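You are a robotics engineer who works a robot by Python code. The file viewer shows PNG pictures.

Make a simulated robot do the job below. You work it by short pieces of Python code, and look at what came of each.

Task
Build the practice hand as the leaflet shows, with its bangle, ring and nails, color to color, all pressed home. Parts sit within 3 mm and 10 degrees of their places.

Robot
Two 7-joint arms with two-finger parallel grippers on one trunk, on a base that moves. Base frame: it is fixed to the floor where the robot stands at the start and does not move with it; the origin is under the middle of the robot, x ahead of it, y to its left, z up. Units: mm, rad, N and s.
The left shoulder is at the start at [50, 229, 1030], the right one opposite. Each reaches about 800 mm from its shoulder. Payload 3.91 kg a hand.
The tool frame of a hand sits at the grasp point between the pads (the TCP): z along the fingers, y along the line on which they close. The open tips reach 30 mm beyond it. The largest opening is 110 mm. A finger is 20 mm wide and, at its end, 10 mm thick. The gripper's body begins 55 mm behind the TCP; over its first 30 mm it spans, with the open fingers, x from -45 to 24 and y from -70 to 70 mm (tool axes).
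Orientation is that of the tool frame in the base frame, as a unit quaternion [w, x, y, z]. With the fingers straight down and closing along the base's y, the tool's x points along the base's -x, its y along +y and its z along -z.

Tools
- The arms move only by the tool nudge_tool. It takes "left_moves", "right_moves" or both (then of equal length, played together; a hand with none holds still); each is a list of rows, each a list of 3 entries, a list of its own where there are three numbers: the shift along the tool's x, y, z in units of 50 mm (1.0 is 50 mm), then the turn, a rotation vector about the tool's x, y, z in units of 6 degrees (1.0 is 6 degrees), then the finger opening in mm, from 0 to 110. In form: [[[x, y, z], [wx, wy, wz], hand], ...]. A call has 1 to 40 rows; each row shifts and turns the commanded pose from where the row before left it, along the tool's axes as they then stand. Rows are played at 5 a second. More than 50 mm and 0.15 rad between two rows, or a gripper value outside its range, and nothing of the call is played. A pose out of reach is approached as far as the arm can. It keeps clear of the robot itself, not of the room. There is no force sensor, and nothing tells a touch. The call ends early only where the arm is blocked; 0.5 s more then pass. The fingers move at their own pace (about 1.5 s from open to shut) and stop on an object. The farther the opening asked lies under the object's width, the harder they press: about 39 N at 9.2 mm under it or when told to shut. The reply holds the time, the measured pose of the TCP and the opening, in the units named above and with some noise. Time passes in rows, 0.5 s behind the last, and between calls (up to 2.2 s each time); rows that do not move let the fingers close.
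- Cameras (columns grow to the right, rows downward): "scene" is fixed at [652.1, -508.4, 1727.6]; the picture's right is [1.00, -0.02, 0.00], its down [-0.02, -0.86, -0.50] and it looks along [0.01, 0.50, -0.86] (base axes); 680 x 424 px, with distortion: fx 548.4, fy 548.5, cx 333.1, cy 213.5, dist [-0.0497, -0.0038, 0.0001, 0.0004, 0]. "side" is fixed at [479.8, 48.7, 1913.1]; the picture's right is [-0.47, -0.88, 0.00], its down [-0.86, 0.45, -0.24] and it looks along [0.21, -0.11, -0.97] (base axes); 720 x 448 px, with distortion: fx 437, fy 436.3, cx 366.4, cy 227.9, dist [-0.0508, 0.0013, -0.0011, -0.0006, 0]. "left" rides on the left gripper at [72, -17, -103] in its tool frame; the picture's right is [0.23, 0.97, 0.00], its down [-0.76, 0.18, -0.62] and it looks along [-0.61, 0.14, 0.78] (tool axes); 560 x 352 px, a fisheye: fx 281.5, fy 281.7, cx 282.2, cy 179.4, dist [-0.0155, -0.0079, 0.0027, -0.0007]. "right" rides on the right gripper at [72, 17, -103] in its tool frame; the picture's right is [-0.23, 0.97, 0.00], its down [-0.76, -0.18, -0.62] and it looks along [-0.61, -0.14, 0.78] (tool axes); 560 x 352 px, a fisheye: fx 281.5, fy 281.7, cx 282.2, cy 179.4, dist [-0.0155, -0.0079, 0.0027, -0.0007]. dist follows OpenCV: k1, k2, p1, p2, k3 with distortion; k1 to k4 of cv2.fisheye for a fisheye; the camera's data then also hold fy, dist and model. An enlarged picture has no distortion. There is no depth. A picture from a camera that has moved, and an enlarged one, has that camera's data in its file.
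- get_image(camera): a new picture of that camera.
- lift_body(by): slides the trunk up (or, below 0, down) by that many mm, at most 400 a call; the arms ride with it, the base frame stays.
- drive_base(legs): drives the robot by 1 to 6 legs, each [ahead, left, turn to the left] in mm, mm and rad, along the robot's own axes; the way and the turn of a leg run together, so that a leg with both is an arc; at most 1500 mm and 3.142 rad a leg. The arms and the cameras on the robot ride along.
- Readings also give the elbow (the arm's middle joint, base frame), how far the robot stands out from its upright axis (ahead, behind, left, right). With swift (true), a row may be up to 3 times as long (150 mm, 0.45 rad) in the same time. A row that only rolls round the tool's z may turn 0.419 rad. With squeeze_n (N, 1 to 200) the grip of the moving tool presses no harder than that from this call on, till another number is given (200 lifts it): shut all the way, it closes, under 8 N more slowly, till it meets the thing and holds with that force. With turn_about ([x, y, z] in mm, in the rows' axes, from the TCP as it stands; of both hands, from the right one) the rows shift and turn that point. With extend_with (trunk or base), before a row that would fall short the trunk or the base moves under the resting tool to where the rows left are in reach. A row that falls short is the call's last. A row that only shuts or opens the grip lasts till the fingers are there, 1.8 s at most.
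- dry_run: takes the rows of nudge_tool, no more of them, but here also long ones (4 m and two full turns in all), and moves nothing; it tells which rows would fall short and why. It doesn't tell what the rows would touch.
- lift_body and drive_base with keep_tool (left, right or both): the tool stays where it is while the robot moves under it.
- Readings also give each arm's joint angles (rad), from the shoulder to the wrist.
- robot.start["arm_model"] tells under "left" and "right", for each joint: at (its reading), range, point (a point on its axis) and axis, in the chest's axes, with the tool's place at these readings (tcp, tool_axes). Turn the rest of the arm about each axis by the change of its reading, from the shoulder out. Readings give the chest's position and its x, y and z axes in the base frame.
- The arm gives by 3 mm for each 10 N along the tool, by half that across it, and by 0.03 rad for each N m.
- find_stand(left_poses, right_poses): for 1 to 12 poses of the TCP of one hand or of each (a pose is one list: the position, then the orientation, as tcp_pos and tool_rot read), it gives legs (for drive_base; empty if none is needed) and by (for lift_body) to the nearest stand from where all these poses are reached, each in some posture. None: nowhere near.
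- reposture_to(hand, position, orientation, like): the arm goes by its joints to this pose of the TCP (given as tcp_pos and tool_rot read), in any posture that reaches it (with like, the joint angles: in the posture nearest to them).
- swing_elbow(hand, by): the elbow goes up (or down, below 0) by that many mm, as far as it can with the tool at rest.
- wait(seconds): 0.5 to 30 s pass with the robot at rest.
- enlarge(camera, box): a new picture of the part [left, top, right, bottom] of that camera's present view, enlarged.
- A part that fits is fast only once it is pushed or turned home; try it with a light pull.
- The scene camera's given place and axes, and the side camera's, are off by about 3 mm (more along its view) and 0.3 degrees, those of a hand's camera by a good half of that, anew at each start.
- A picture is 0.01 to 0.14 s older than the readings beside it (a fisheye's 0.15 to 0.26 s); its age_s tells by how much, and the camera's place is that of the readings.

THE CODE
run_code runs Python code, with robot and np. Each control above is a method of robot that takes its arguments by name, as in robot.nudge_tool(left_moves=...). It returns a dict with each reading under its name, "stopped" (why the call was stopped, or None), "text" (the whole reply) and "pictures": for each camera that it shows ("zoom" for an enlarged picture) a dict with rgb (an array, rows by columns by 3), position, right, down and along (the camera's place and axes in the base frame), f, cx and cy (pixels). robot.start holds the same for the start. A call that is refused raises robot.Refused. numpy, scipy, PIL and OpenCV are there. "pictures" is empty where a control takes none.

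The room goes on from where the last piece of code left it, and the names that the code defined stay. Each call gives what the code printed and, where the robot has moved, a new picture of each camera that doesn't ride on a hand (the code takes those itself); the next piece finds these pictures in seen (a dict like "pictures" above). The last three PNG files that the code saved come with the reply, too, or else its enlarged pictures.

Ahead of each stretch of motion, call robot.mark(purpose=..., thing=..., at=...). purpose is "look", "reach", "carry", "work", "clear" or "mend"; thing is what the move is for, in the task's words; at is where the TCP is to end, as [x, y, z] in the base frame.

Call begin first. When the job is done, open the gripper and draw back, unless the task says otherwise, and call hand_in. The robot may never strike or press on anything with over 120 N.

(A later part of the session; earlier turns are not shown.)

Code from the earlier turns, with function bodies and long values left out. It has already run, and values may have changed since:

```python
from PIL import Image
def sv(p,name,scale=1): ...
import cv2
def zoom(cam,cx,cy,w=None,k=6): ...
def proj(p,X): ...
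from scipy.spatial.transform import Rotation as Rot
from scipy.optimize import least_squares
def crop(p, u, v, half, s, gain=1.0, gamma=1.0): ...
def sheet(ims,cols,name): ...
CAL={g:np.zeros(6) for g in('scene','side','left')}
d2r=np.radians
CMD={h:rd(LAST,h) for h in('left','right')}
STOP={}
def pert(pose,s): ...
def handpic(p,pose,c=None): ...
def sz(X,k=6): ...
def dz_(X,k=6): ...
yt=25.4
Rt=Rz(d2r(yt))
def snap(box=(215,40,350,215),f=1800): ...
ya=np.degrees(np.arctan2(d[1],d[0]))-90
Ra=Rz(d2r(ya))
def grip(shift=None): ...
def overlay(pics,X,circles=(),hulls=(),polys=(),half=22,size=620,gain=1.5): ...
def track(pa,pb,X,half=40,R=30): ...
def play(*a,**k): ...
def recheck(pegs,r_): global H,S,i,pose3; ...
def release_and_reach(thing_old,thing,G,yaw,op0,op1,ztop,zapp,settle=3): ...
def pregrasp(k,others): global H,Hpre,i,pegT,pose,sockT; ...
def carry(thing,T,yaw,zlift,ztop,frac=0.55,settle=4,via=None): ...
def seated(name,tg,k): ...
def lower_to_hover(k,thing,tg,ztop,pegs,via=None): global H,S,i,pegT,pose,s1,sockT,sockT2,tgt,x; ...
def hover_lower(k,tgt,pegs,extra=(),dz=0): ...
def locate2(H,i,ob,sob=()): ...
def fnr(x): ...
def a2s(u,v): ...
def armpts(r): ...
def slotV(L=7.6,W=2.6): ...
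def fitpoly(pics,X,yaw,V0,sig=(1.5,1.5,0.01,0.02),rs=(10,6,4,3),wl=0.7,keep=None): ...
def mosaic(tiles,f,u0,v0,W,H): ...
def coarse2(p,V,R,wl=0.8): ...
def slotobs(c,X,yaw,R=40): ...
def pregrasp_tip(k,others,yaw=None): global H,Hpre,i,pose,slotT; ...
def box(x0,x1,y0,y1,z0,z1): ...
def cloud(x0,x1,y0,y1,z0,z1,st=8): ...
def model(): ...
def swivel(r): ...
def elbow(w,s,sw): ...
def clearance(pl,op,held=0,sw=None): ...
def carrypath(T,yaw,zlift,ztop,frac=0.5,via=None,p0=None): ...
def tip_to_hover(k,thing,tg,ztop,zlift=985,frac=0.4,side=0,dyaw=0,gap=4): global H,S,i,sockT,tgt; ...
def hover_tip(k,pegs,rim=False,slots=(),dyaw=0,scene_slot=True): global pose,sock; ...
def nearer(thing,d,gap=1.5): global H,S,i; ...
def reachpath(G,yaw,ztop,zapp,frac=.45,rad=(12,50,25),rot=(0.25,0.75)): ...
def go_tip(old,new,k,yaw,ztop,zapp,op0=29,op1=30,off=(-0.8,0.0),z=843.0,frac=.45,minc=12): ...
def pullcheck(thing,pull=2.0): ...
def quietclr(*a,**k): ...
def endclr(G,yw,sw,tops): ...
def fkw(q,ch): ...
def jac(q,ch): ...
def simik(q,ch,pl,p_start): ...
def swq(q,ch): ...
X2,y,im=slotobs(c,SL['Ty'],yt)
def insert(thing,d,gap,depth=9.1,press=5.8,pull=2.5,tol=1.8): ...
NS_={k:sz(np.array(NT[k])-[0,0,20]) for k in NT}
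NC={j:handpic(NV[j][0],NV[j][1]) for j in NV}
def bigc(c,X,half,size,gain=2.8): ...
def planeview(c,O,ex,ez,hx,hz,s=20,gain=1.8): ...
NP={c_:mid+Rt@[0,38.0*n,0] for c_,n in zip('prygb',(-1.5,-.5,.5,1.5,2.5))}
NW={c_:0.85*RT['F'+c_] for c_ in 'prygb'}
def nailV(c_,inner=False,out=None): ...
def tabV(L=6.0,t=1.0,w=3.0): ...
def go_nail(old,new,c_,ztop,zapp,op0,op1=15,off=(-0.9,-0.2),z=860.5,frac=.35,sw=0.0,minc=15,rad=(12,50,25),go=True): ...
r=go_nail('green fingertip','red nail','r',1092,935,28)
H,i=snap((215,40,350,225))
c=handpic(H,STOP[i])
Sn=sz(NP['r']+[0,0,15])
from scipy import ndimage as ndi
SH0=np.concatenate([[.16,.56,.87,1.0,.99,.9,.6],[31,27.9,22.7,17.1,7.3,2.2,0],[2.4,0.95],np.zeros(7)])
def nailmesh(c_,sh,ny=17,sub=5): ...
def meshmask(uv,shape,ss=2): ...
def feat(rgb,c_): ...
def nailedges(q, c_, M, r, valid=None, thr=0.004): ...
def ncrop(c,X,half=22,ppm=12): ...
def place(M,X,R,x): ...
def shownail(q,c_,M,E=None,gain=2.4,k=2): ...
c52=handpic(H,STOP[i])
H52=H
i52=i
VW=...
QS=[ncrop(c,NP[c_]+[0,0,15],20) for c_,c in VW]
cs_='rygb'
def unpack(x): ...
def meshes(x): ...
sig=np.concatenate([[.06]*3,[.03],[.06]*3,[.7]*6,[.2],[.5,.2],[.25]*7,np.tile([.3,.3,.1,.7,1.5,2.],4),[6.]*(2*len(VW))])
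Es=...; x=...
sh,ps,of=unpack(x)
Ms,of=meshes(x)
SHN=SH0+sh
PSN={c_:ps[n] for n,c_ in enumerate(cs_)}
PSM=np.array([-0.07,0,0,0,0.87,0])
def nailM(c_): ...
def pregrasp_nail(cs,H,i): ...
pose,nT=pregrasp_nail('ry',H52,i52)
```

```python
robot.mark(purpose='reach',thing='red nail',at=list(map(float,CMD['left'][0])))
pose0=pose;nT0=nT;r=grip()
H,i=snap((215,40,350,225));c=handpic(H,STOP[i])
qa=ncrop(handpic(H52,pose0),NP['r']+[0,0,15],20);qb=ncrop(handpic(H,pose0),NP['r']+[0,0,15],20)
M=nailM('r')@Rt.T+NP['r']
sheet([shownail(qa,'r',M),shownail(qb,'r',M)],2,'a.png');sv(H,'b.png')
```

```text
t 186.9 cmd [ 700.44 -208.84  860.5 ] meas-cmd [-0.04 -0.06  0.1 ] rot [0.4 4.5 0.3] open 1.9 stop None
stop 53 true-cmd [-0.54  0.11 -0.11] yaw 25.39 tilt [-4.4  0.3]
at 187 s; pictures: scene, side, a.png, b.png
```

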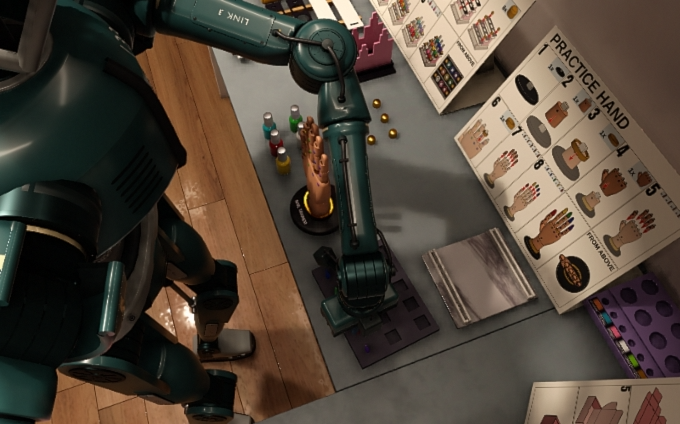

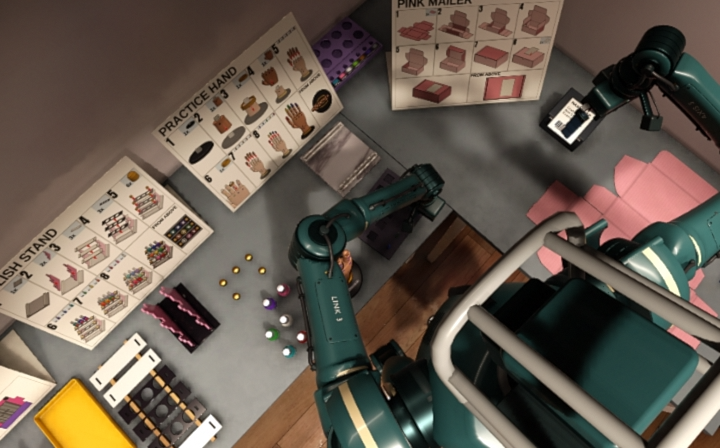

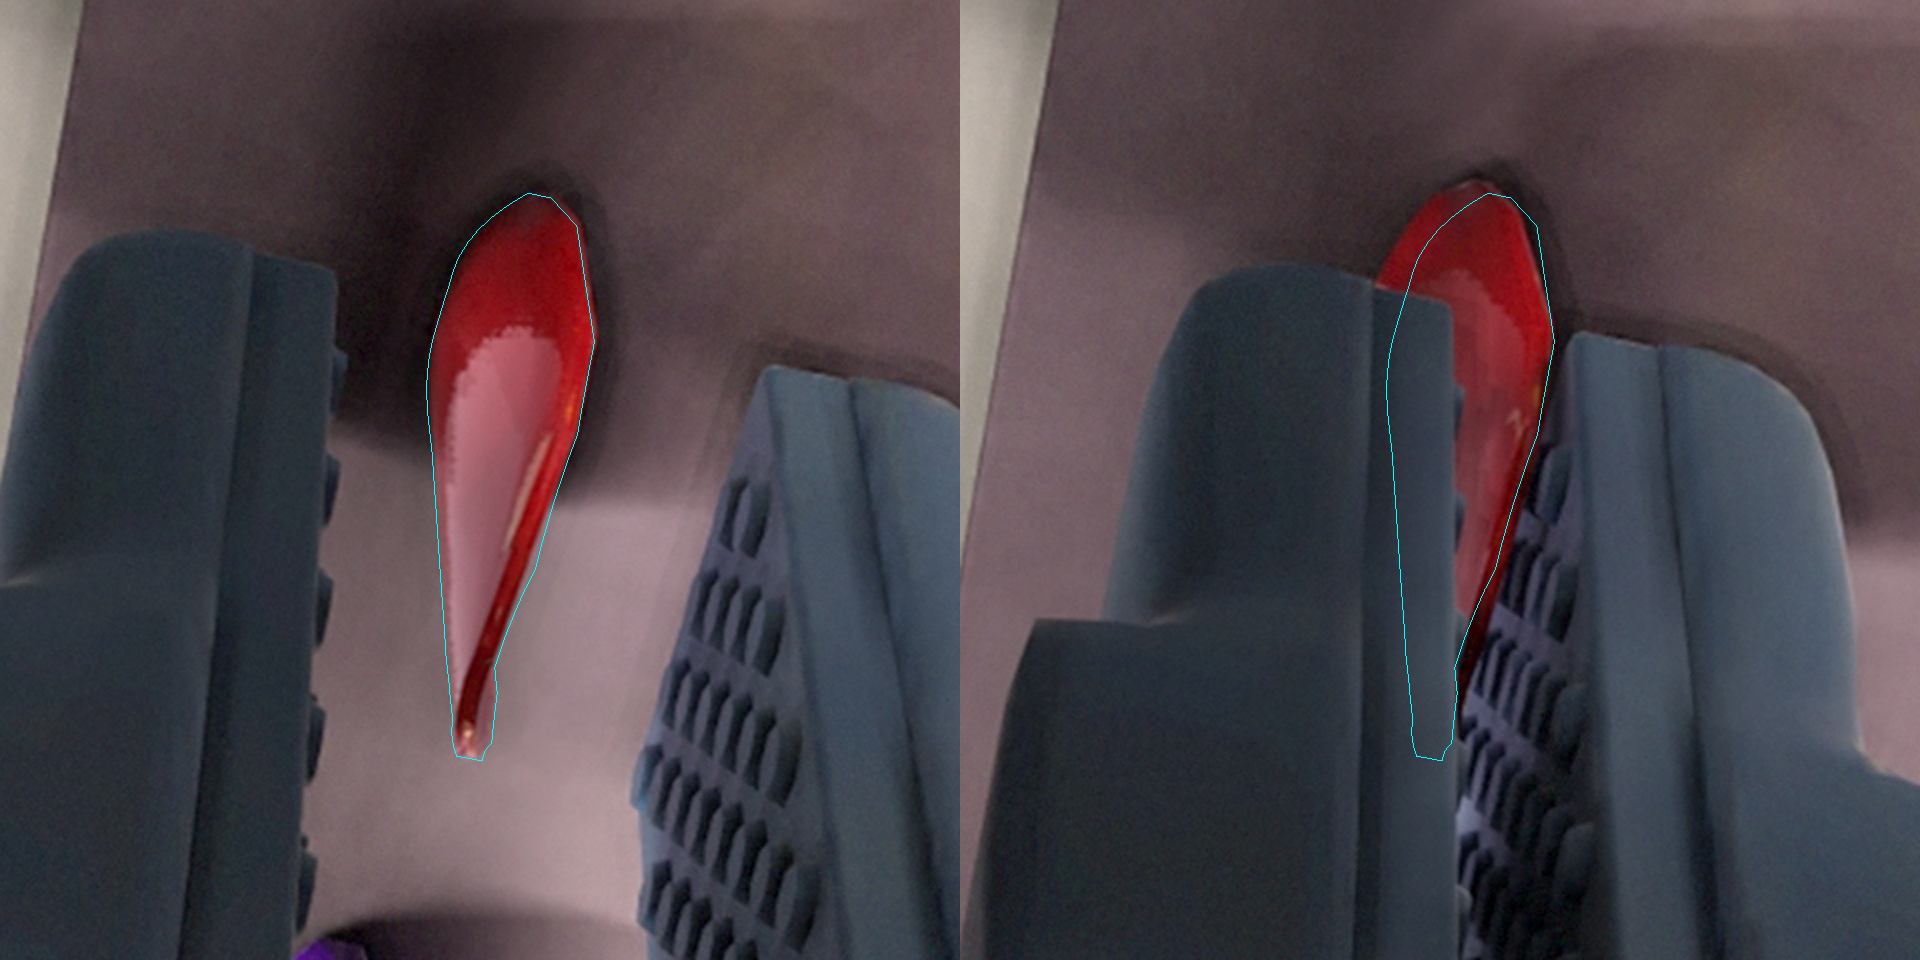

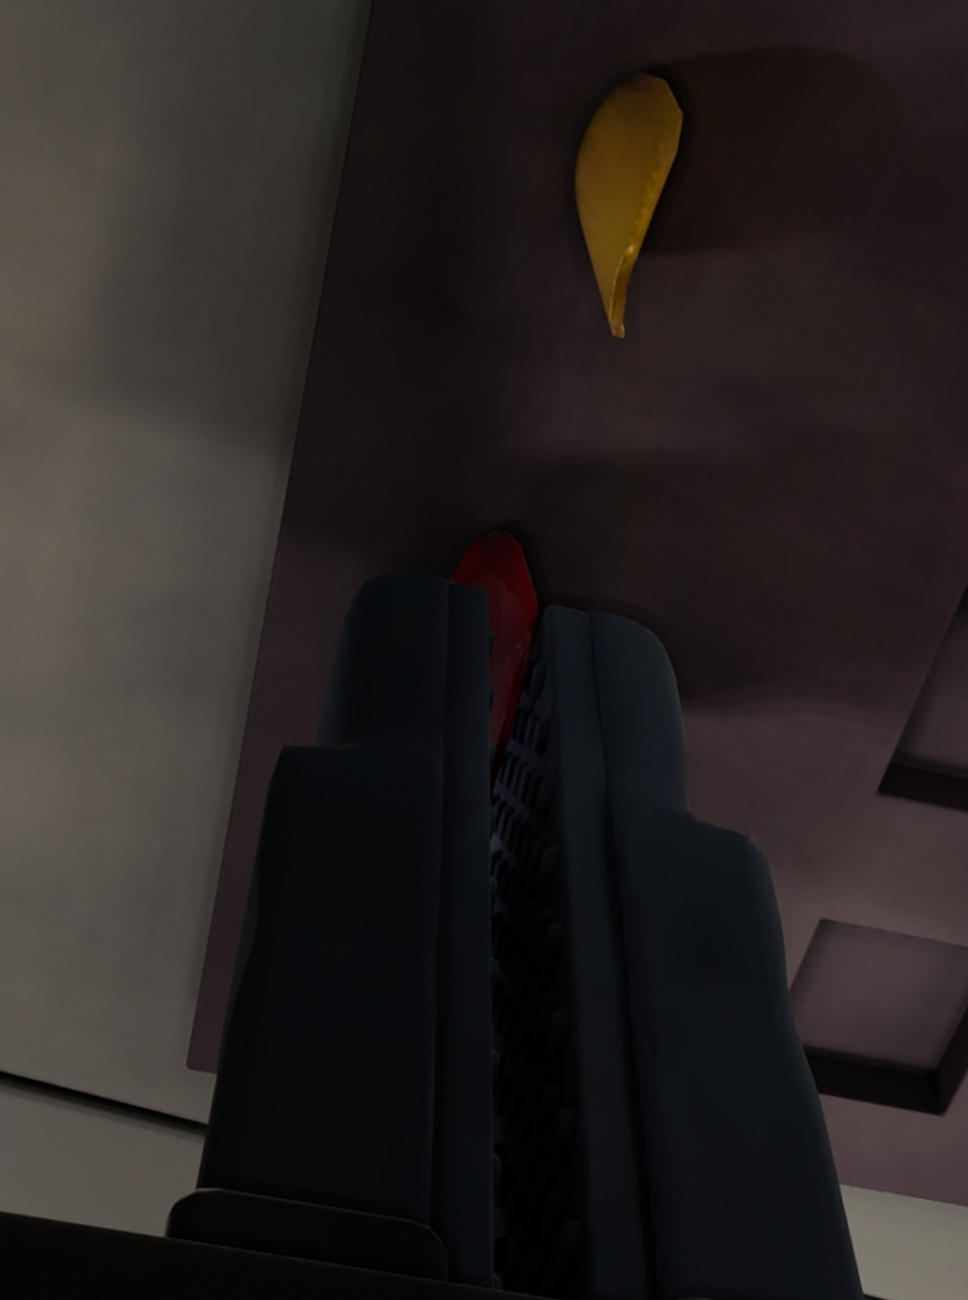

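```python
H53=H;i53=i
a=np.clip(np.asarray(H52['rgb']).astype(float)*2.5,0,255);b=np.clip(np.asarray(H53['rgb']).astype(float)*2.5,0,255)
ga,gb=a.mean(2),b.mean(2);Image.fromarray(np.dstack([ga,gb,gb]).astype(np.uint8)).save('a.png')
Sn2=sz(NP['r']+[0,0,15]);Dn2=dz_(NP['p']+[0,0,15]);Sp=sz(NP['p']+[0,0,15])
M=nailM('r')@Rt.T+NP['r']
sheet([shownail(ncrop(Sn,NP['r']+[0,0,15],20),'r',M,k=1),shownail(ncrop(Sn2,NP['r']+[0,0,15],20),'r',M,k=1),shownail(ncrop(NS_['Np'],NP['p']+[0,0,15],20),'p',nailM('p')@Rt.T+NP['p'],k=1),shownail(ncrop(Sp,NP['p']+[0,0,15],20),'p',nailM('p')@Rt.T+NP['p'],k=1)],4,'b.png')
```

```text
at 187 s; pictures: a.png, b.png
```

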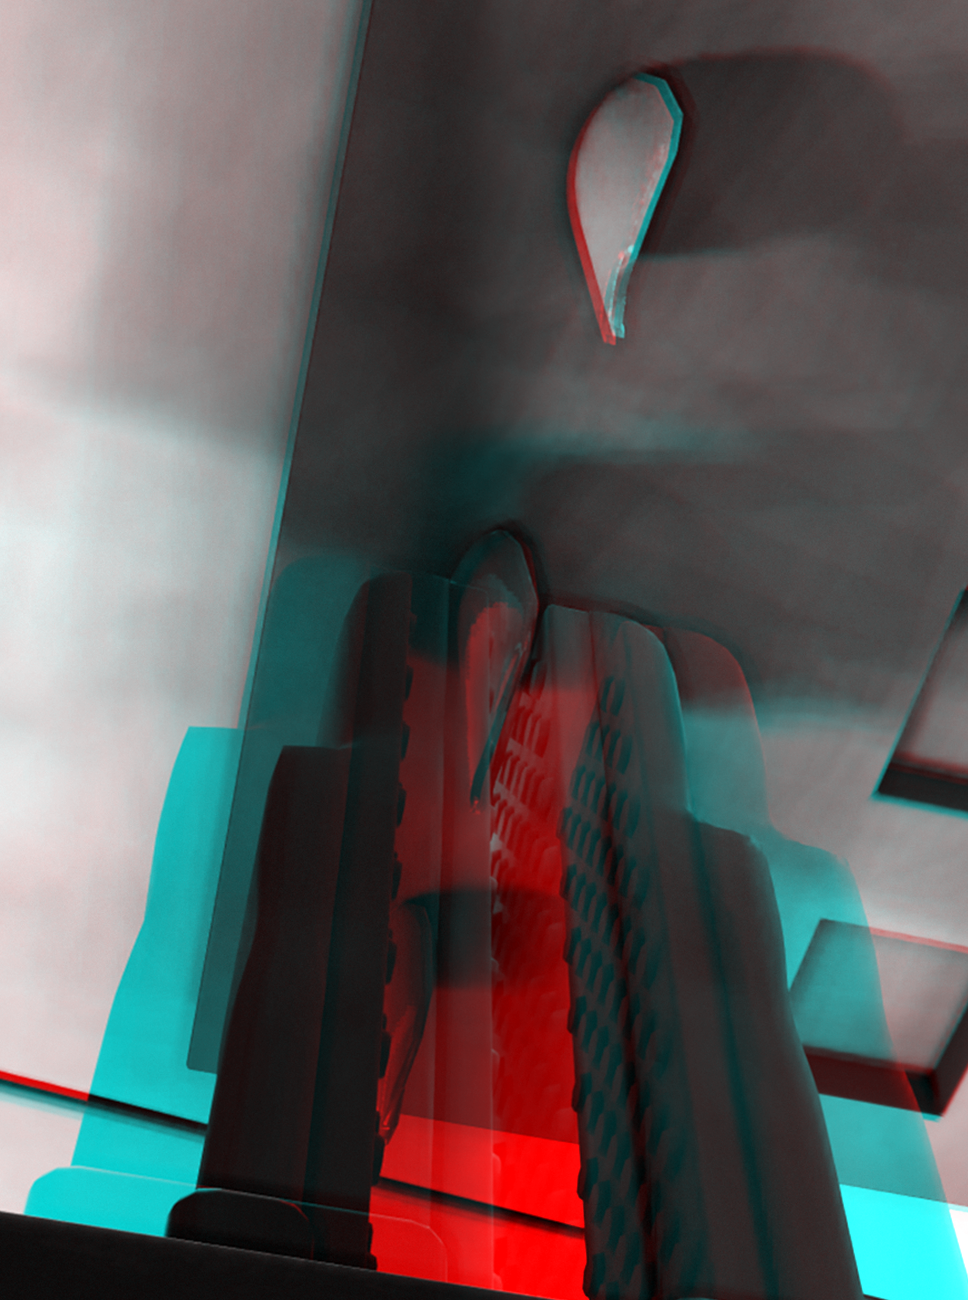

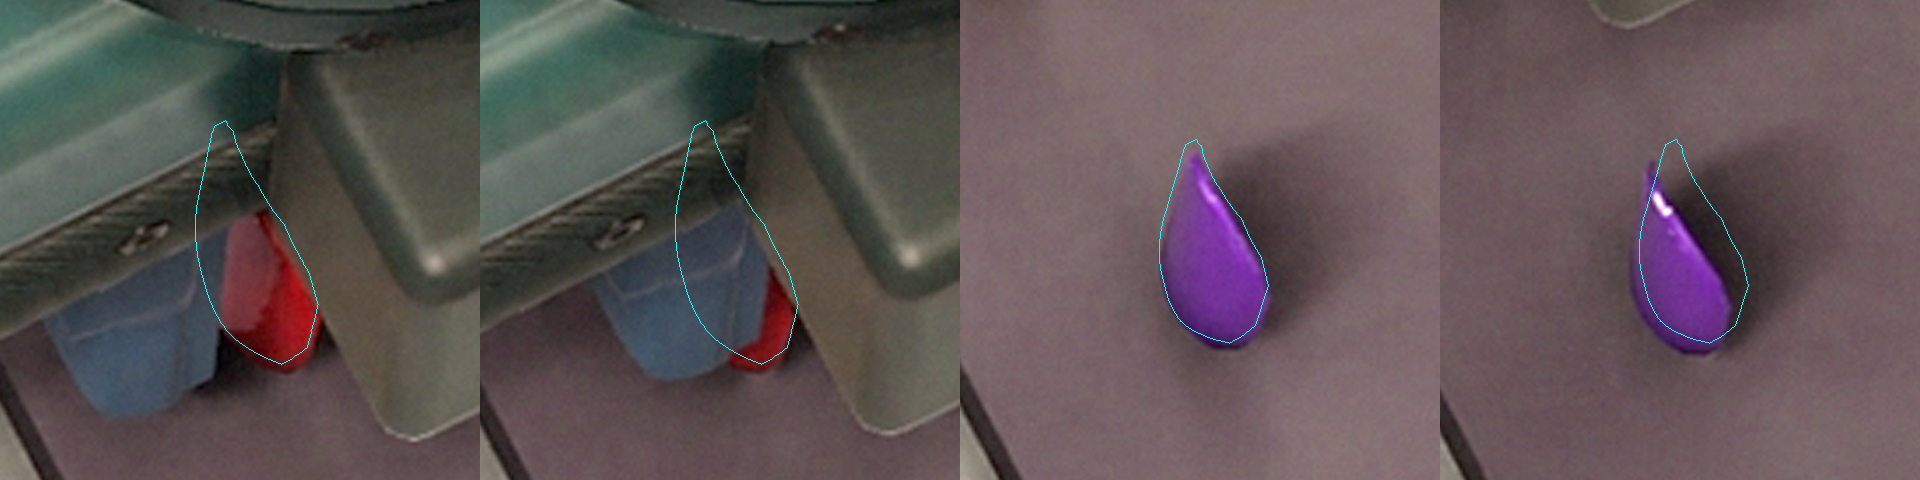

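```python
pose1,_=pregrasp_nail('y',H53,i53)
print('hand moved (tray frame)',np.round(Rt.T@(pose1[0]-pose0[0]),2))
def notblue(q,T,X):
    # reject edge points that lie against a finger in front of the nail
    return np.ones(len(T),bool)
def fingermask(q,pose,op,which=(-1,1)):
    m=np.zeros(q['rgb'].shape[:2],np.uint8)
    for s_ in which:
        for V in(np.array([[x,s_*(op/2+y),z] for x in(-10,10) for y in(0,10.5) for z in(0,30.2)]),np.array([[x,s_*(op/2+y),z] for x in(-10.5,10.5) for y in(0,15) for z in(-40,15)])):
            cv2.fillConvexPoly(m,cv2.convexHull(np.round(proj(q,V@pose[1].T+pose[0])).astype(np.int32)),1)
    return m
def fitheld(c_,pics,X,R,x0=np.zeros(6),sig=(1,1,1,4,6,4),rs=(20,12,8,5,4),show=True,zmax=26):
    M0=nailM(c_);x=np.array(x0,float);piv=np.array([0,0,20.]);Mc=M0-piv;Zm=M0.reshape(-1,3)[:,2]
    W=lambda x:place(Mc,X+R@piv,R,x)
    for r_ in rs:
        Es=[]
        for q,msk,w in pics:
            E=nailedges(q,c_,W(x),r_);uv=np.round(proj(q,W(x).reshape(-1,3)[E[0]])).astype(int);T=np.round(E[1]).astype(int);ok=(msk[T[:,1],T[:,0]]==0)&(msk[uv[:,1],uv[:,0]]==0)&(Zm[E[0]]<zmax);Es.append([e[ok] for e in E])
        def rr(x): return np.concatenate([(x-x0)/sig]+[((proj(q,W(x).reshape(-1,3)[E[0]])-E[1])*E[2]).sum(1)/w for (q,_,w),E in zip(pics,Es)])
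        s=least_squares(rr,x,loss='soft_l1',f_scale=.6,max_nfev=10);x=s.x
    sd=np.sqrt(np.diag(np.linalg.inv(s.jac.T@s.jac)));print('pose',np.round(x,2),'sd',np.round(sd,2),'n',[len(E[0]) for E in Es])
    return x,[shownail(q,c_,W(x),E) for (q,_,_),E in zip(pics,Es)]
qh=ncrop(handpic(H53,pose1),NP['r']+[0,0,15],20);mh=cv2.dilate(fingermask(qh,pose1,3.0,(-1,)),np.ones((5,5)))
qs=ncrop(Sn2,NP['r']+[0,0,15],20);ms=np.ones(qs['rgb'].shape[:2],np.uint8);ms[335:,255:325]=0
qs0=ncrop(Sn,NP['r']+[0,0,15],20);qs['cy']+=8;qs['cx']+=3
x1,ims=fitheld('r',[(qh,mh,4.0),(qs,ms,6.0)],NP['r'],Rt,x0=[-.3,0,0,0,3,0])
sheet(ims,2,'a.png')
```

```text
fix [-0.26 -0.73 -0.24 -0.   -0.63  0.27] tab in tool [38.33  0.   50.23] true-cmd [-0.8  -0.62 -0.34]
hand moved (tray frame) [-0.57 -0.13  1.66]
pose [-0.25  0.    0.55 -0.82  3.99  1.81] sd [0.3  0.55 0.42 2.33 0.74 2.7 ] n [29, 8]
at 187 s; pictures: a.png
```

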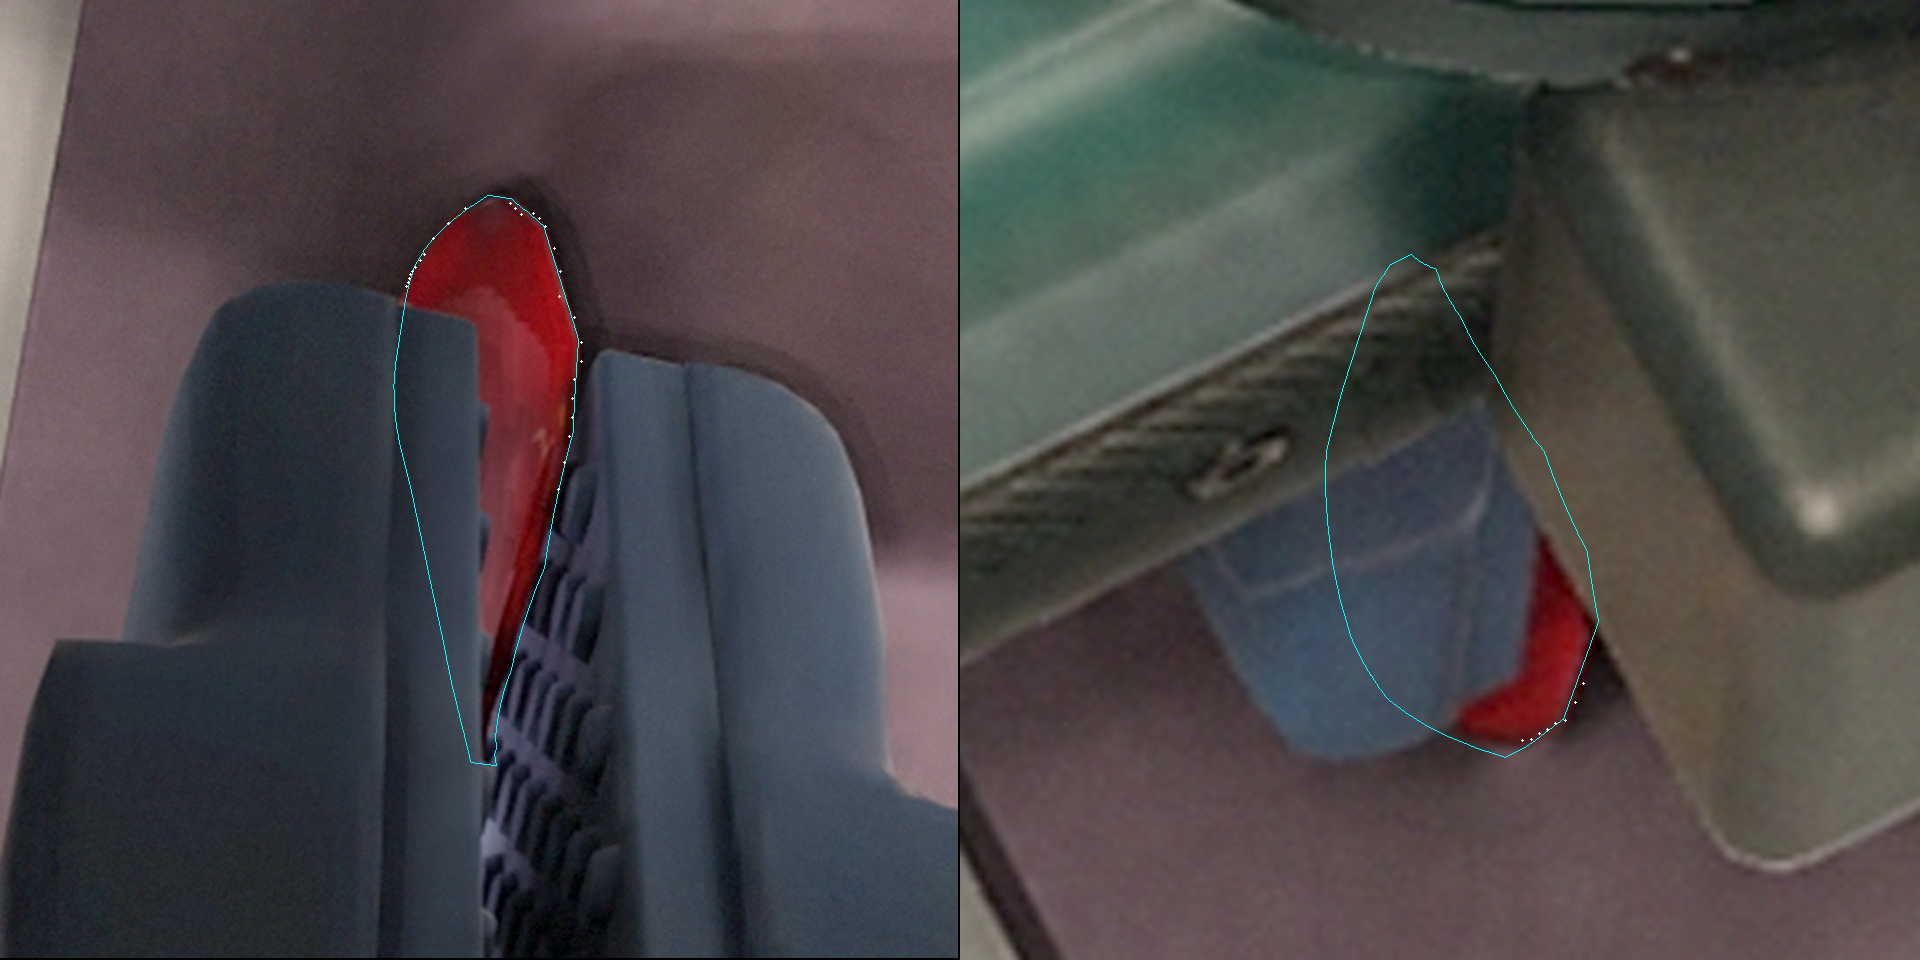

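```python
print({k:np.round(v,2) for k,v in CAL.items()})
pr=robot.get_image(camera='right')['pictures']['right'];print({k:v for k,v in pr.items() if k!='rgb'})
sv({**pr,'rgb':cv2.resize(np.asarray(pr['rgb']),None,fx=2,fy=2)},'a.png')
```

```text
{'scene': array([ 0.55, -1.03, -4.14,  0.93,  0.64,  2.5 ]), 'side': array([ 0.3 ,  1.83,  2.2 ,  1.51, -0.03,  1.03]), 'left': array([-0.8 , -0.69,  2.38, -0.8 ,  1.27,  0.53])}
{'position': array([ 568.3, -525. , 1261.9]), 'right': array([ 0.192,  0.981, -0.   ]), 'down': array([ 0.768, -0.15 ,  0.623]), 'along': array([ 0.612, -0.12 , -0.782]), 'f': 281.5, 'cx': 282.2, 'cy': 179.4, 'fy': 281.7, 'dist': array([-0.015, -0.008,  0.003, -0.001]), 'model': 'fisheye', 'age_s': 0.227}
at 187 s; pictures: a.png
```

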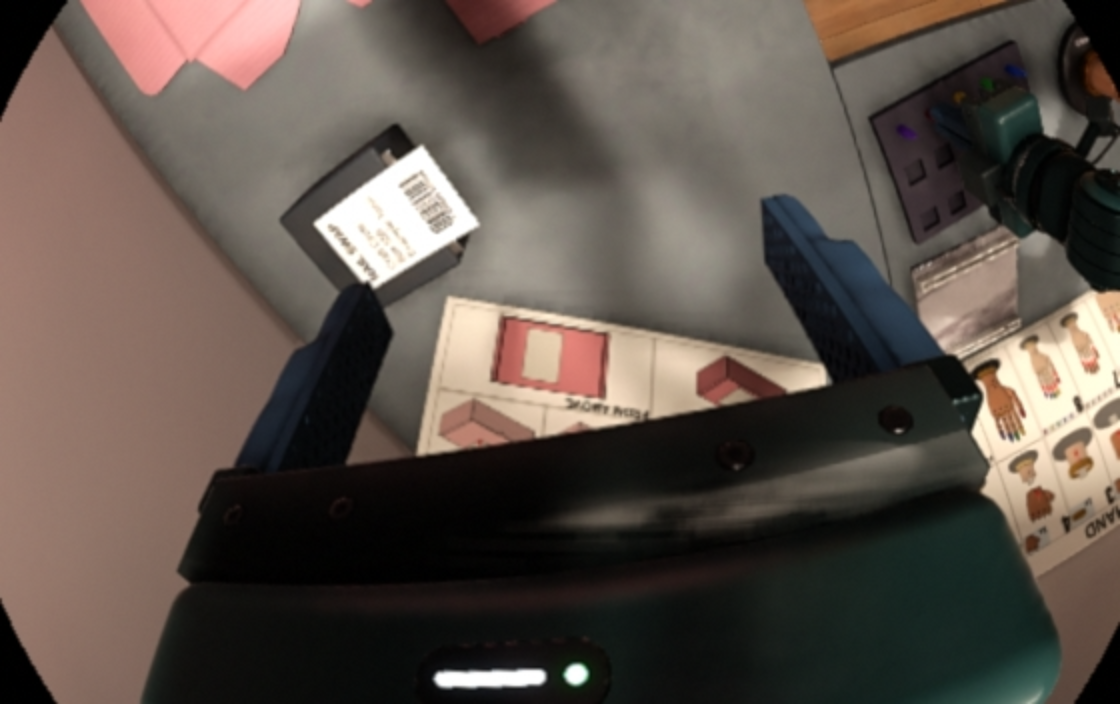

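```python
p0=CMD['left'][0].copy();a=p0+Rt@[0.6,0,8];b=a+[0,0,62]
robot.mark(purpose='carry',thing='red nail',at=list(map(float,b)))
R0=CMD['left'][1];pl=[(p0+(a-p0)*t,R0) for t in(.2,.55,1.0)]+[(a+[0,0,z],R0) for z in(9,24,42,56,62)]
r=play(pl+[pl[-1]]*3,0)
H,i=snap((215,40,350,225));H54=H;i54=i;P_=STOP[i]
Xn=P_[0]+P_[1]@[0,0,49.5]
def rz(X,k=6):
    pr=robot.get_image(camera='right')['pictures']['right'];d=np.array(X)-pr['position'];v=np.array([d@pr['right'],d@pr['down'],d@pr['along']]);th=np.arctan2(np.hypot(v[0],v[1]),v[2]);kk=pr['dist'];td=th*(1+kk[0]*th**2+kk[1]*th**4+kk[2]*th**6+kk[3]*th**8)
    uv=pr['f']*td*v[:2]/np.hypot(v[0],v[1])+[pr['cx'],pr['cy']];return zoom('right',*uv,k=k)
Rz=rz(Xn);Sn3=sz(Xn)
sheet(overlay([handpic(H,P_),Sn3,Rz],Xn+[0,0,8],half=22,size=640,gain=2.2),3,'a.png');sv(H,'b.png')
```

```text
t 189.2 cmd [ 700.98 -208.59  930.5 ] meas-cmd [-1.48 -0.71 -2.  ] rot [2.1 3.4 0.3] open 1.9 stop None
stop 54 true-cmd [-1.7  -0.69 -2.36] yaw 25.44 tilt [-2.2  1.8]
at 189 s; pictures: scene, side, a.png, b.png
```

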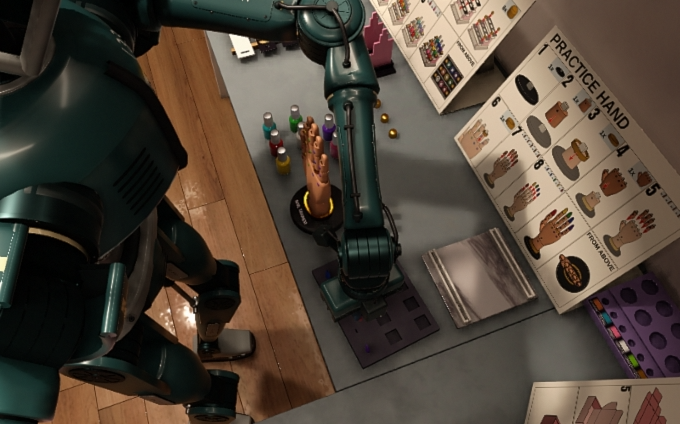

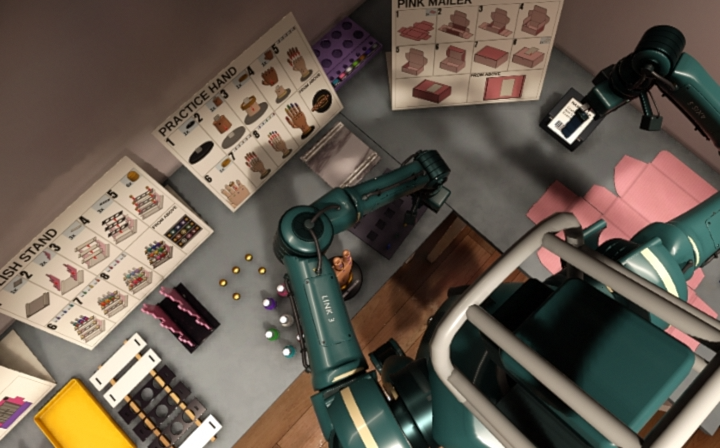

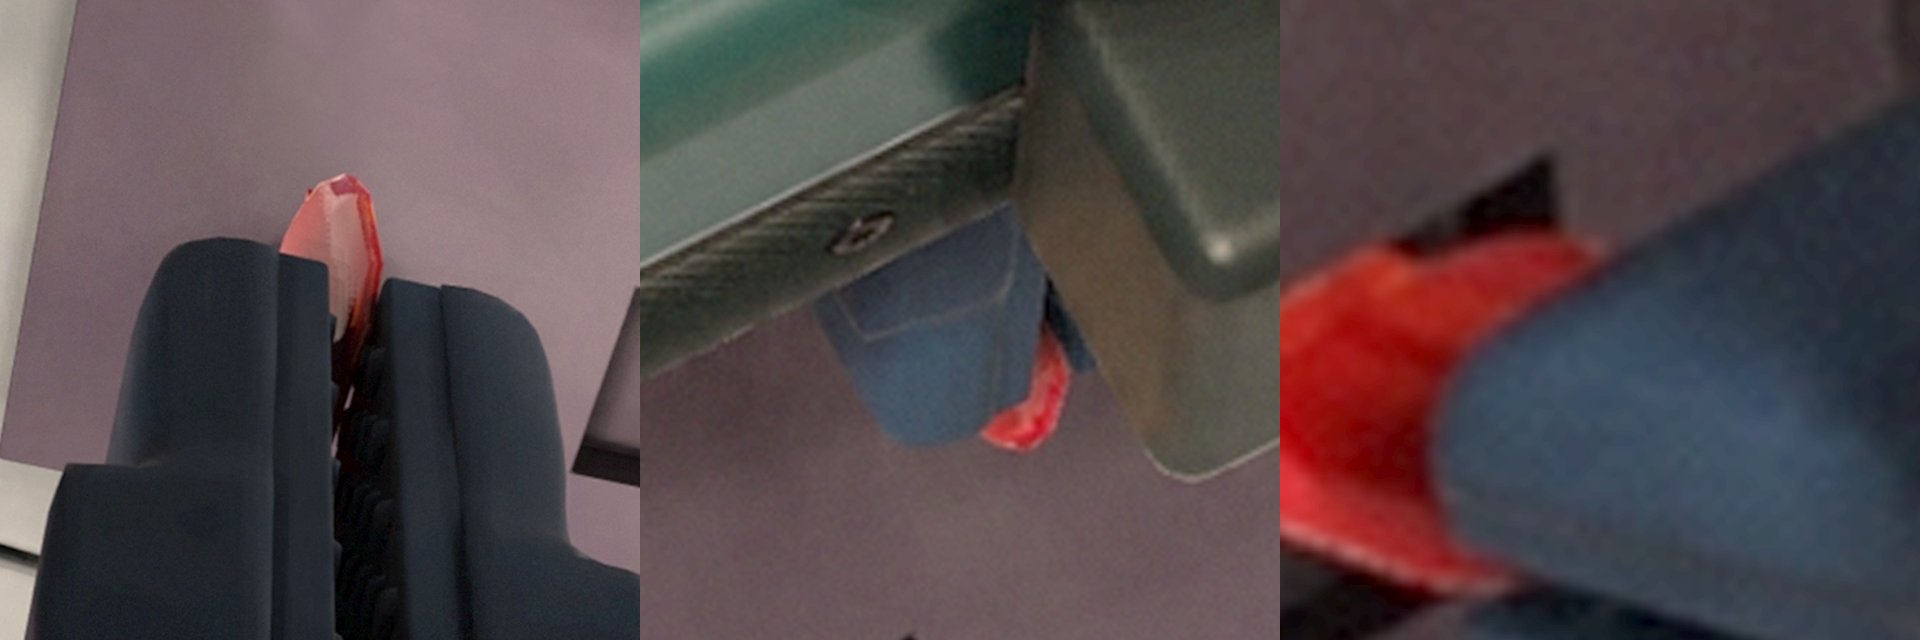

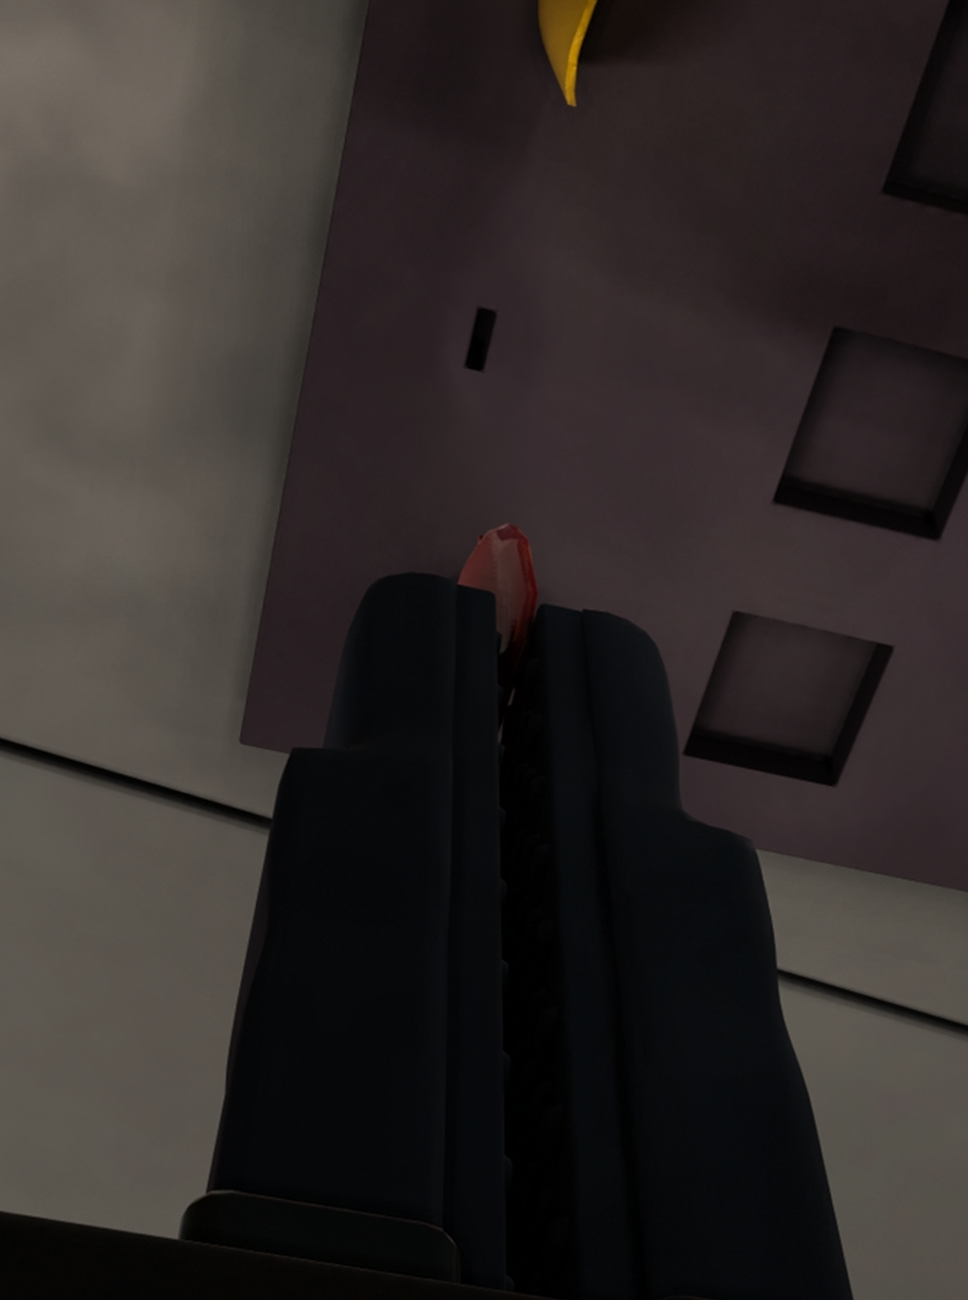

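```python
def upright(c,X,half,size,gain=2.2,up=(0,0,1)):
    # virtual camera aimed at X
    o=np.array(c['position']);a=X-o;D=np.linalg.norm(a);a=a/D;rgt=np.cross(a,up);rgt/=np.linalg.norm(rgt);dn=np.cross(a,rgt);f=size/2/half*D
    u,v=np.meshgrid(np.arange(size)-size/2,np.arange(size)-size/2);P=o+(a*f+u[...,None]*rgt+v[...,None]*dn)*D/f
    uv=proj(c,P.reshape(-1,3)).reshape(size,size,2).astype(np.float32);im=cv2.remap(np.asarray(c['rgb']),uv[...,0],uv[...,1],cv2.INTER_CUBIC)
    if gain!=1: im=np.clip(255*(im/255.*gain)**.75,0,255).astype(np.uint8)
    return dict(rgb=im,position=o,right=rgt,down=dn,along=a,f=f,cx=size/2,cy=size/2)
def avgzoom(fn,n=4):
    ps=[fn() for _ in range(n)];q=dict(ps[0]);q['rgb']=np.mean([np.asarray(p['rgb']) for p in ps],0).round().astype(np.uint8);return q
Rz=rz(Xn)
c54=handpic(H54,STOP[i54])
u1=upright(Rz,Xn+[0,0,8],24,900);u2=bigc(c54,Xn+[0,0,5],12,900,gain=2.2)
sheet([u1['rgb'],u2['rgb']],2,'a.png')
```

```text
at 189 s; pictures: a.png
```

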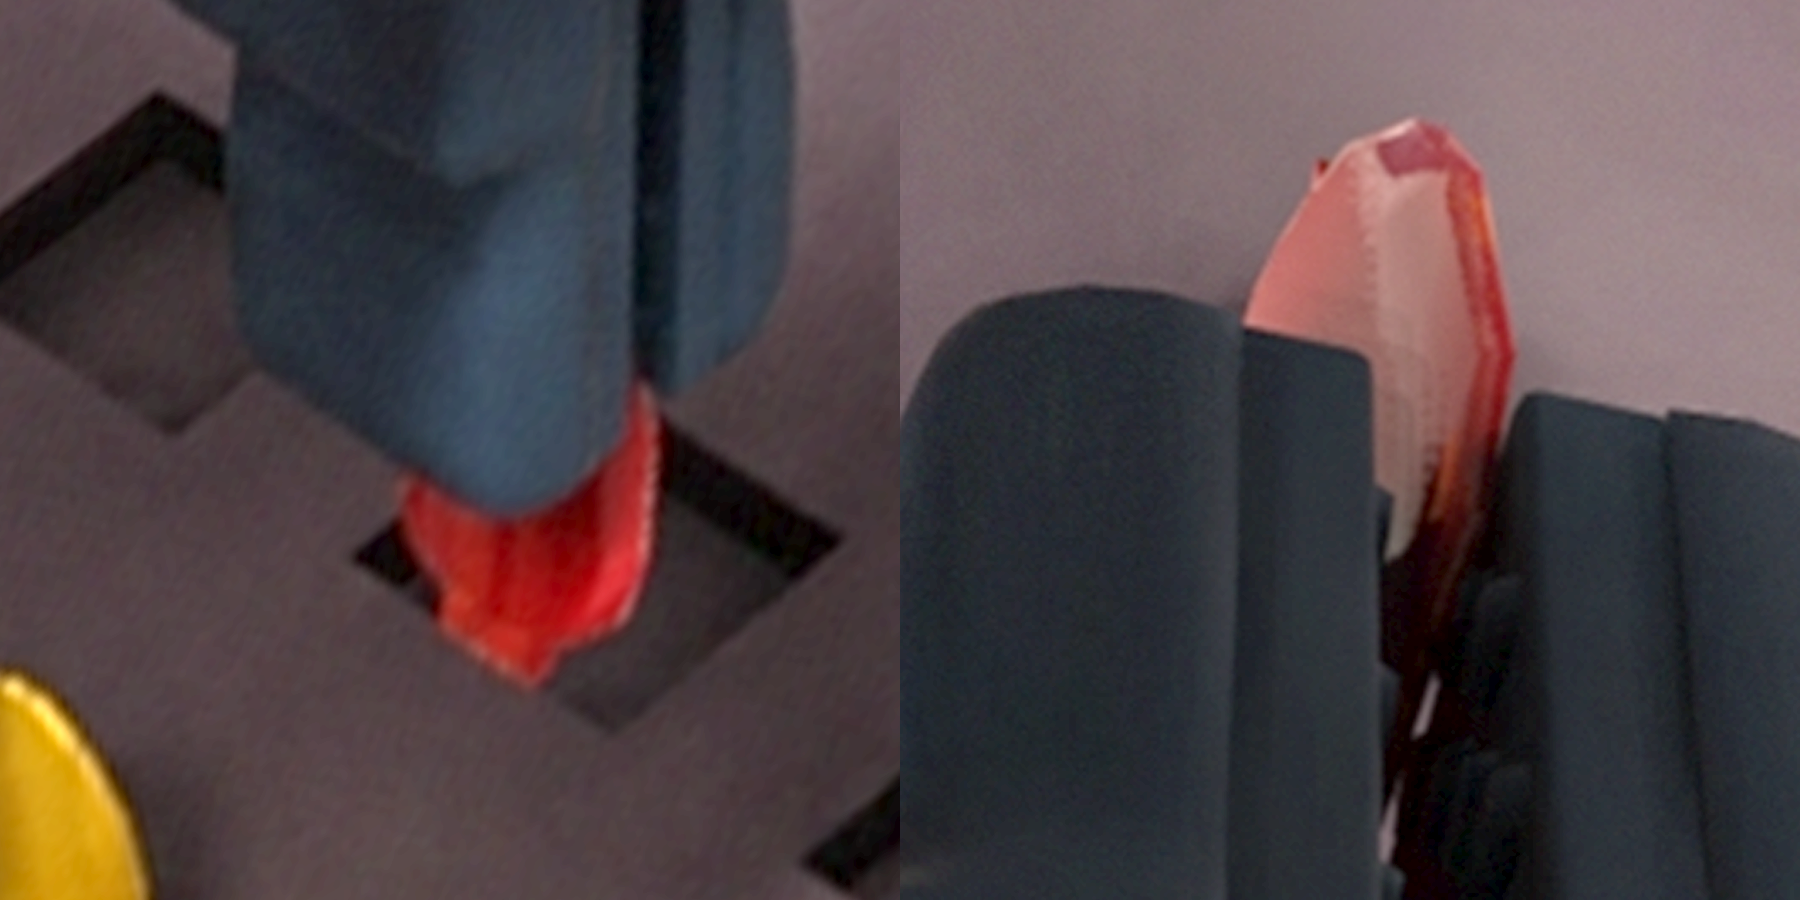

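```python
X2,y,im0=slotobs(c54,NP['r'],yt,40);print('tray slot',np.round(Rt.T@(X2-NP['r']),2),y)
def edges2(q,c_,M,r,thr=1.0):
    # strongest colour edge along the outline normal
    uv=proj(q,M.reshape(-1,3));h,w=q['rgb'].shape[:2];m=meshmask(uv.reshape(*M.shape[:3],2),(h,w))
    dt=cv2.distanceTransform(m,cv2.DIST_L2,3)/2;g=cv2.GaussianBlur(m.astype(np.float32),(0,0),4);gy,gx=np.gradient(g)
    ins=(uv[:,0]>r+2)&(uv[:,0]<w-r-3)&(uv[:,1]>r+2)&(uv[:,1]<h-r-3);co=((uv[:,::-1]+.5)*2-.5).T
    on=np.where(ins&(ndi.map_coordinates(dt,co,order=1)<1.0))[0];n=-np.c_[ndi.map_coordinates(gx,co[:,on],order=1),ndi.map_coordinates(gy,co[:,on],order=1)];n/=np.linalg.norm(n,axis=1)[:,None]+1e-9
    A=cv2.GaussianBlur(np.asarray(q['rgb']).astype(np.float32),(0,0),0.7);ts=np.arange(-r,r+.01,.5);P=uv[on,None]+ts[None,:,None]*n[:,None]
    val=np.stack([ndi.map_coordinates(A[...,k],[P[...,1],P[...,0]],order=1) for k in range(3)],-1);gr=np.linalg.norm(ndi.gaussian_filter1d(val,1.2,axis=1,order=1),axis=2)*2
    j=(gr*np.exp(-.5*(ts/(r*1.2))**2)).argmax(1);ok=(gr.max(1)>thr)&(j>0)&(j<len(ts)-1)
    return on[ok],(uv[on]+ts[j][:,None]*n)[ok],n[ok]
SH1=np.concatenate([[.16,.54,.86,.99,.99,.88,.35],[31.3,28.6,23,17.4,7.2,2.6,0],[3.0,0.95],np.full(7,-0.8)])
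def unpack(x): return np.concatenate([x[:16],np.full(7,x[16])]),x[17:17+24].reshape(4,6),x[41:].reshape(-1,2)
def meshes(x):
    sh,ps,of=unpack(x);return {c_:place(nailmesh(c_,SH1+sh),NP[c_],Rt,ps[n]+[0,0,0,0,2.4,0]) for n,c_ in enumerate(cs_)},of
of_old=x[47:] if len(x)==67 else None
x=np.concatenate([np.zeros(41),of.ravel()]);sig=np.concatenate([[.05]*3,[.02],[.05]*2,[.15],[.7]*6,[.15],[.5,.15],[.3],np.tile([.1,.3,.1,.7,1.5,2.],4),[6.]*(2*len(VW))])
Zm=nailmesh('r',SH1).reshape(-1,3)[:,2];rear=[1,1,0,1,1,0,1,1,1,1]
for r_,fn in((8,nailedges),(5,nailedges),(4,edges2),(3,edges2),(3,edges2)):
    Ms,of=meshes(x);Es=[]
    for n,((c_,_),q) in enumerate(zip(VW,QS)):
        q2=dict(q);q2['cx']=q['cx']+of[n,0];q2['cy']=q['cy']+of[n,1];E=fn(q2,c_,Ms[c_],r_);ok=(Zm[E[0]]>2.0)|(rear[n]==0);Es.append([e[ok] for e in E])
    def rr(x):
        Ms,of=meshes(x);return np.concatenate([x/sig]+[(((proj(q,Ms[c_].reshape(-1,3)[E[0]])+of[n]-E[1])*E[2]).sum(1))/2.0 for n,((c_,_),q,E) in enumerate(zip(VW,QS,Es))])
    s_=least_squares(rr,x,loss='soft_l1',f_scale=.7,max_nfev=8);x=s_.x;print(r_,np.sqrt(np.mean(s_.fun[len(x):]**2))*2./12)
sh,ps,of=unpack(x);print(np.round(SH1+sh,2));print(np.round(ps+[0,0,0,0,2.4,0],2));print(np.round(of/12,2).tolist());Ms,of=meshes(x)
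sheet([shownail({**q,'cx':q['cx']+of[n,0],'cy':q['cy']+of[n,1]},c_,Ms[c_],None,k=1) for n,((c_,_),q) in enumerate(zip(VW,QS))]+[im0],4,'a.png')
```

```text
Traceback (most recent call last):
  File "code126", line 1, in <module>
    X2,y,im0=slotobs(c54,NP['r'],yt,40);print('tray slot',np.round(Rt.T@(X2-NP['r']),2),y)
             ~~~~~~~^^^^^^^^^^^^^^^^^^^
  File "code80", line 8, in slotobs
    V0=slotV(7.55,2.55);V=V0@Rz(d2r(yaw)).T+X;d0=coarse2(c,V,R)
                             ~~^^^^^^^^^^
TypeError: 'dict' object is not callable
at 189 s; pictures: none, as the robot has not moved
```

```python
RzP=Rz
def Rz(a): return np.array([[np.cos(a),-np.sin(a),0],[np.sin(a),np.cos(a),0],[0,0,1.]])
import dis,types
def gl(co):
    s=set(i_.argval for i_ in dis.get_instructions(co) if i_.opname=='LOAD_GLOBAL')
    for k in co.co_consts:
        if isinstance(k,types.CodeType): s|=gl(k)
    return s
use={}
for n_,f_ in list(globals().items()):
    if isinstance(f_,types.FunctionType) and f_.__globals__ is globals():
        for g_ in gl(f_.__code__):
            if g_ in globals() and not callable(globals()[g_]) and not isinstance(globals()[g_],types.ModuleType): use.setdefault(g_,[]).append(n_)
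for k,v in use.items(): print(k,type(globals()[k]).__name__,v[:5])
print(Rz(d2r(ya))-Ra)
```

```text
robot Robot ['zoom', 'release_and_reach', 'carry', '_play', 'insert']
P0 dict ['fn', 'fn2']
small list ['fn']
MD dict ['fn', 'fn2', 'raw']
MS dict ['fn', 'fn2', 'raw']
OBS list ['add', 'BA']
TCPC ndarray ['corr']
EXTRA list ['BA']
FOBS list ['BA']
SSIG dict ['BA']
FSC list ['BA']
STOP dict ['BA', 'restop', 'snap', 'locate', 'lower_to_hover']
CAL dict ['BA', 'toolpic', 'handpic', 'sz', 'dz_']
PT dict ['BA', 'tie', 'tie2', 'textobs', 'locate']
FP ndarray ['BA']
AM dict ['FK', 'IK']
CMD dict ['path', 'rows', 'play', 'relmove', 'snap']
JL list ['play']
RCT ndarray ['camtcp', 'toolpic', 'handpic']
PCT ndarray ['camtcp', 'toolpic', 'handpic']
RAW dict ['mkstop', 'CO', 'restop']
VW list ['rr']
QS list ['rr']
Es list ['rr']
sig ndarray ['rr']
FS dict ['sz']
cS dict ['fnb', 'tri2']
c1 dict ['fnb']
cD dict ['fnb', 'tri2']
Rb ndarray ['textoff', 'textobs']
B ndarray ['textoff']
c4 dict ['textoff', 'textobs']
FD dict ['dz_']
xg ndarray ['fng']
c dict ['fng', 'fnr']
S8 dict ['fng']
Rt ndarray ['o2w', 'pregrasp', 'pregrasp_tip', 'go_tip', 'go_nail']
TC ndarray ['o2w']
LAST dict ['snap', 'insert', 'clearance', 'tip_to_hover', 'f']
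NS list ['snap']
OPEN dict ['grip', '_play']
yt float ['locate', 'pregrasp_tip', 'go_nail']
SM tuple ['locate', 'hover_lower', 'recheck', 'pregrasp', 'seated']
ya float64 ['locate', 'lower_to_hover', 'seated', 'tip_to_hover', 'hover_tip']
pegT ndarray ['hover_lower', 'pregrasp', 'lower_to_hover']
sockT ndarray ['hover_lower', 'lower_to_hover', 'tip_to_hover', 'hover_tip']
S dict ['hover_lower', 'recheck', 'fnr', 'tip_to_hover', 'hover_tip']
i int ['hover_lower', 'recheck', 'pregrasp', 'lower_to_hover', 'pregrasp_tip']
H dict ['hover_lower', 'recheck', 'pregrasp', 'lower_to_hover', 'pregrasp_tip']
Ra ndarray ['hover_lower', 'recheck', 'seated', 'model', 'tip_to_hover']
LOG list ['_play']
sockT2 ndarray ['recheck']
tgt str ['recheck', 'lower_to_hover', 'tip_to_hover', 'hover_tip', 'nearer']
pose3 tuple ['recheck']
ZF float ['pregrasp']
rad dict ['pregrasp']
pose tuple ['pregrasp', 'lower_to_hover', 'pregrasp_tip', 'tip_to_hover', 'hover_tip']
PK dict ['pregrasp']
x ndarray ['lower_to_hover']
OFF ndarray ['lower_to_hover', 'tip_to_hover']
LEAN dict ['lower_to_hover', 'seated']
LEN dict ['lower_to_hover', 'seated']
s1 ndarray ['lower_to_hover']
u0 ndarray ['a2s']
k_ float64 ['a2s']
SL dict ['pregrasp_tip', 'go_tip']
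FK_ dict ['model']
AC ndarray ['model']
TOP dict ['model', 'endclr']
GBODY ndarray ['clearance', 'f']
GCAM ndarray ['clearance', 'f']
axT ndarray ['tip_to_hover']
TL dict ['tip_to_hover', 'hover_tip']
RT dict ['hover_tip']
A_ ndarray ['fkw']
NW dict ['nailV', 'nailmesh']
OUT ndarray ['nailV']
NP dict ['go_nail', 'meshes', 'pregrasp_nail']
SH0 ndarray ['meshes']
cs_ str ['meshes']
PSM ndarray ['nailM']
SHN ndarray ['nailM']
[[0. 0. 0.]
 [0. 0. 0.]
 [0. 0. 0.]]
at 189 s; pictures: none, as the robot has not moved
```

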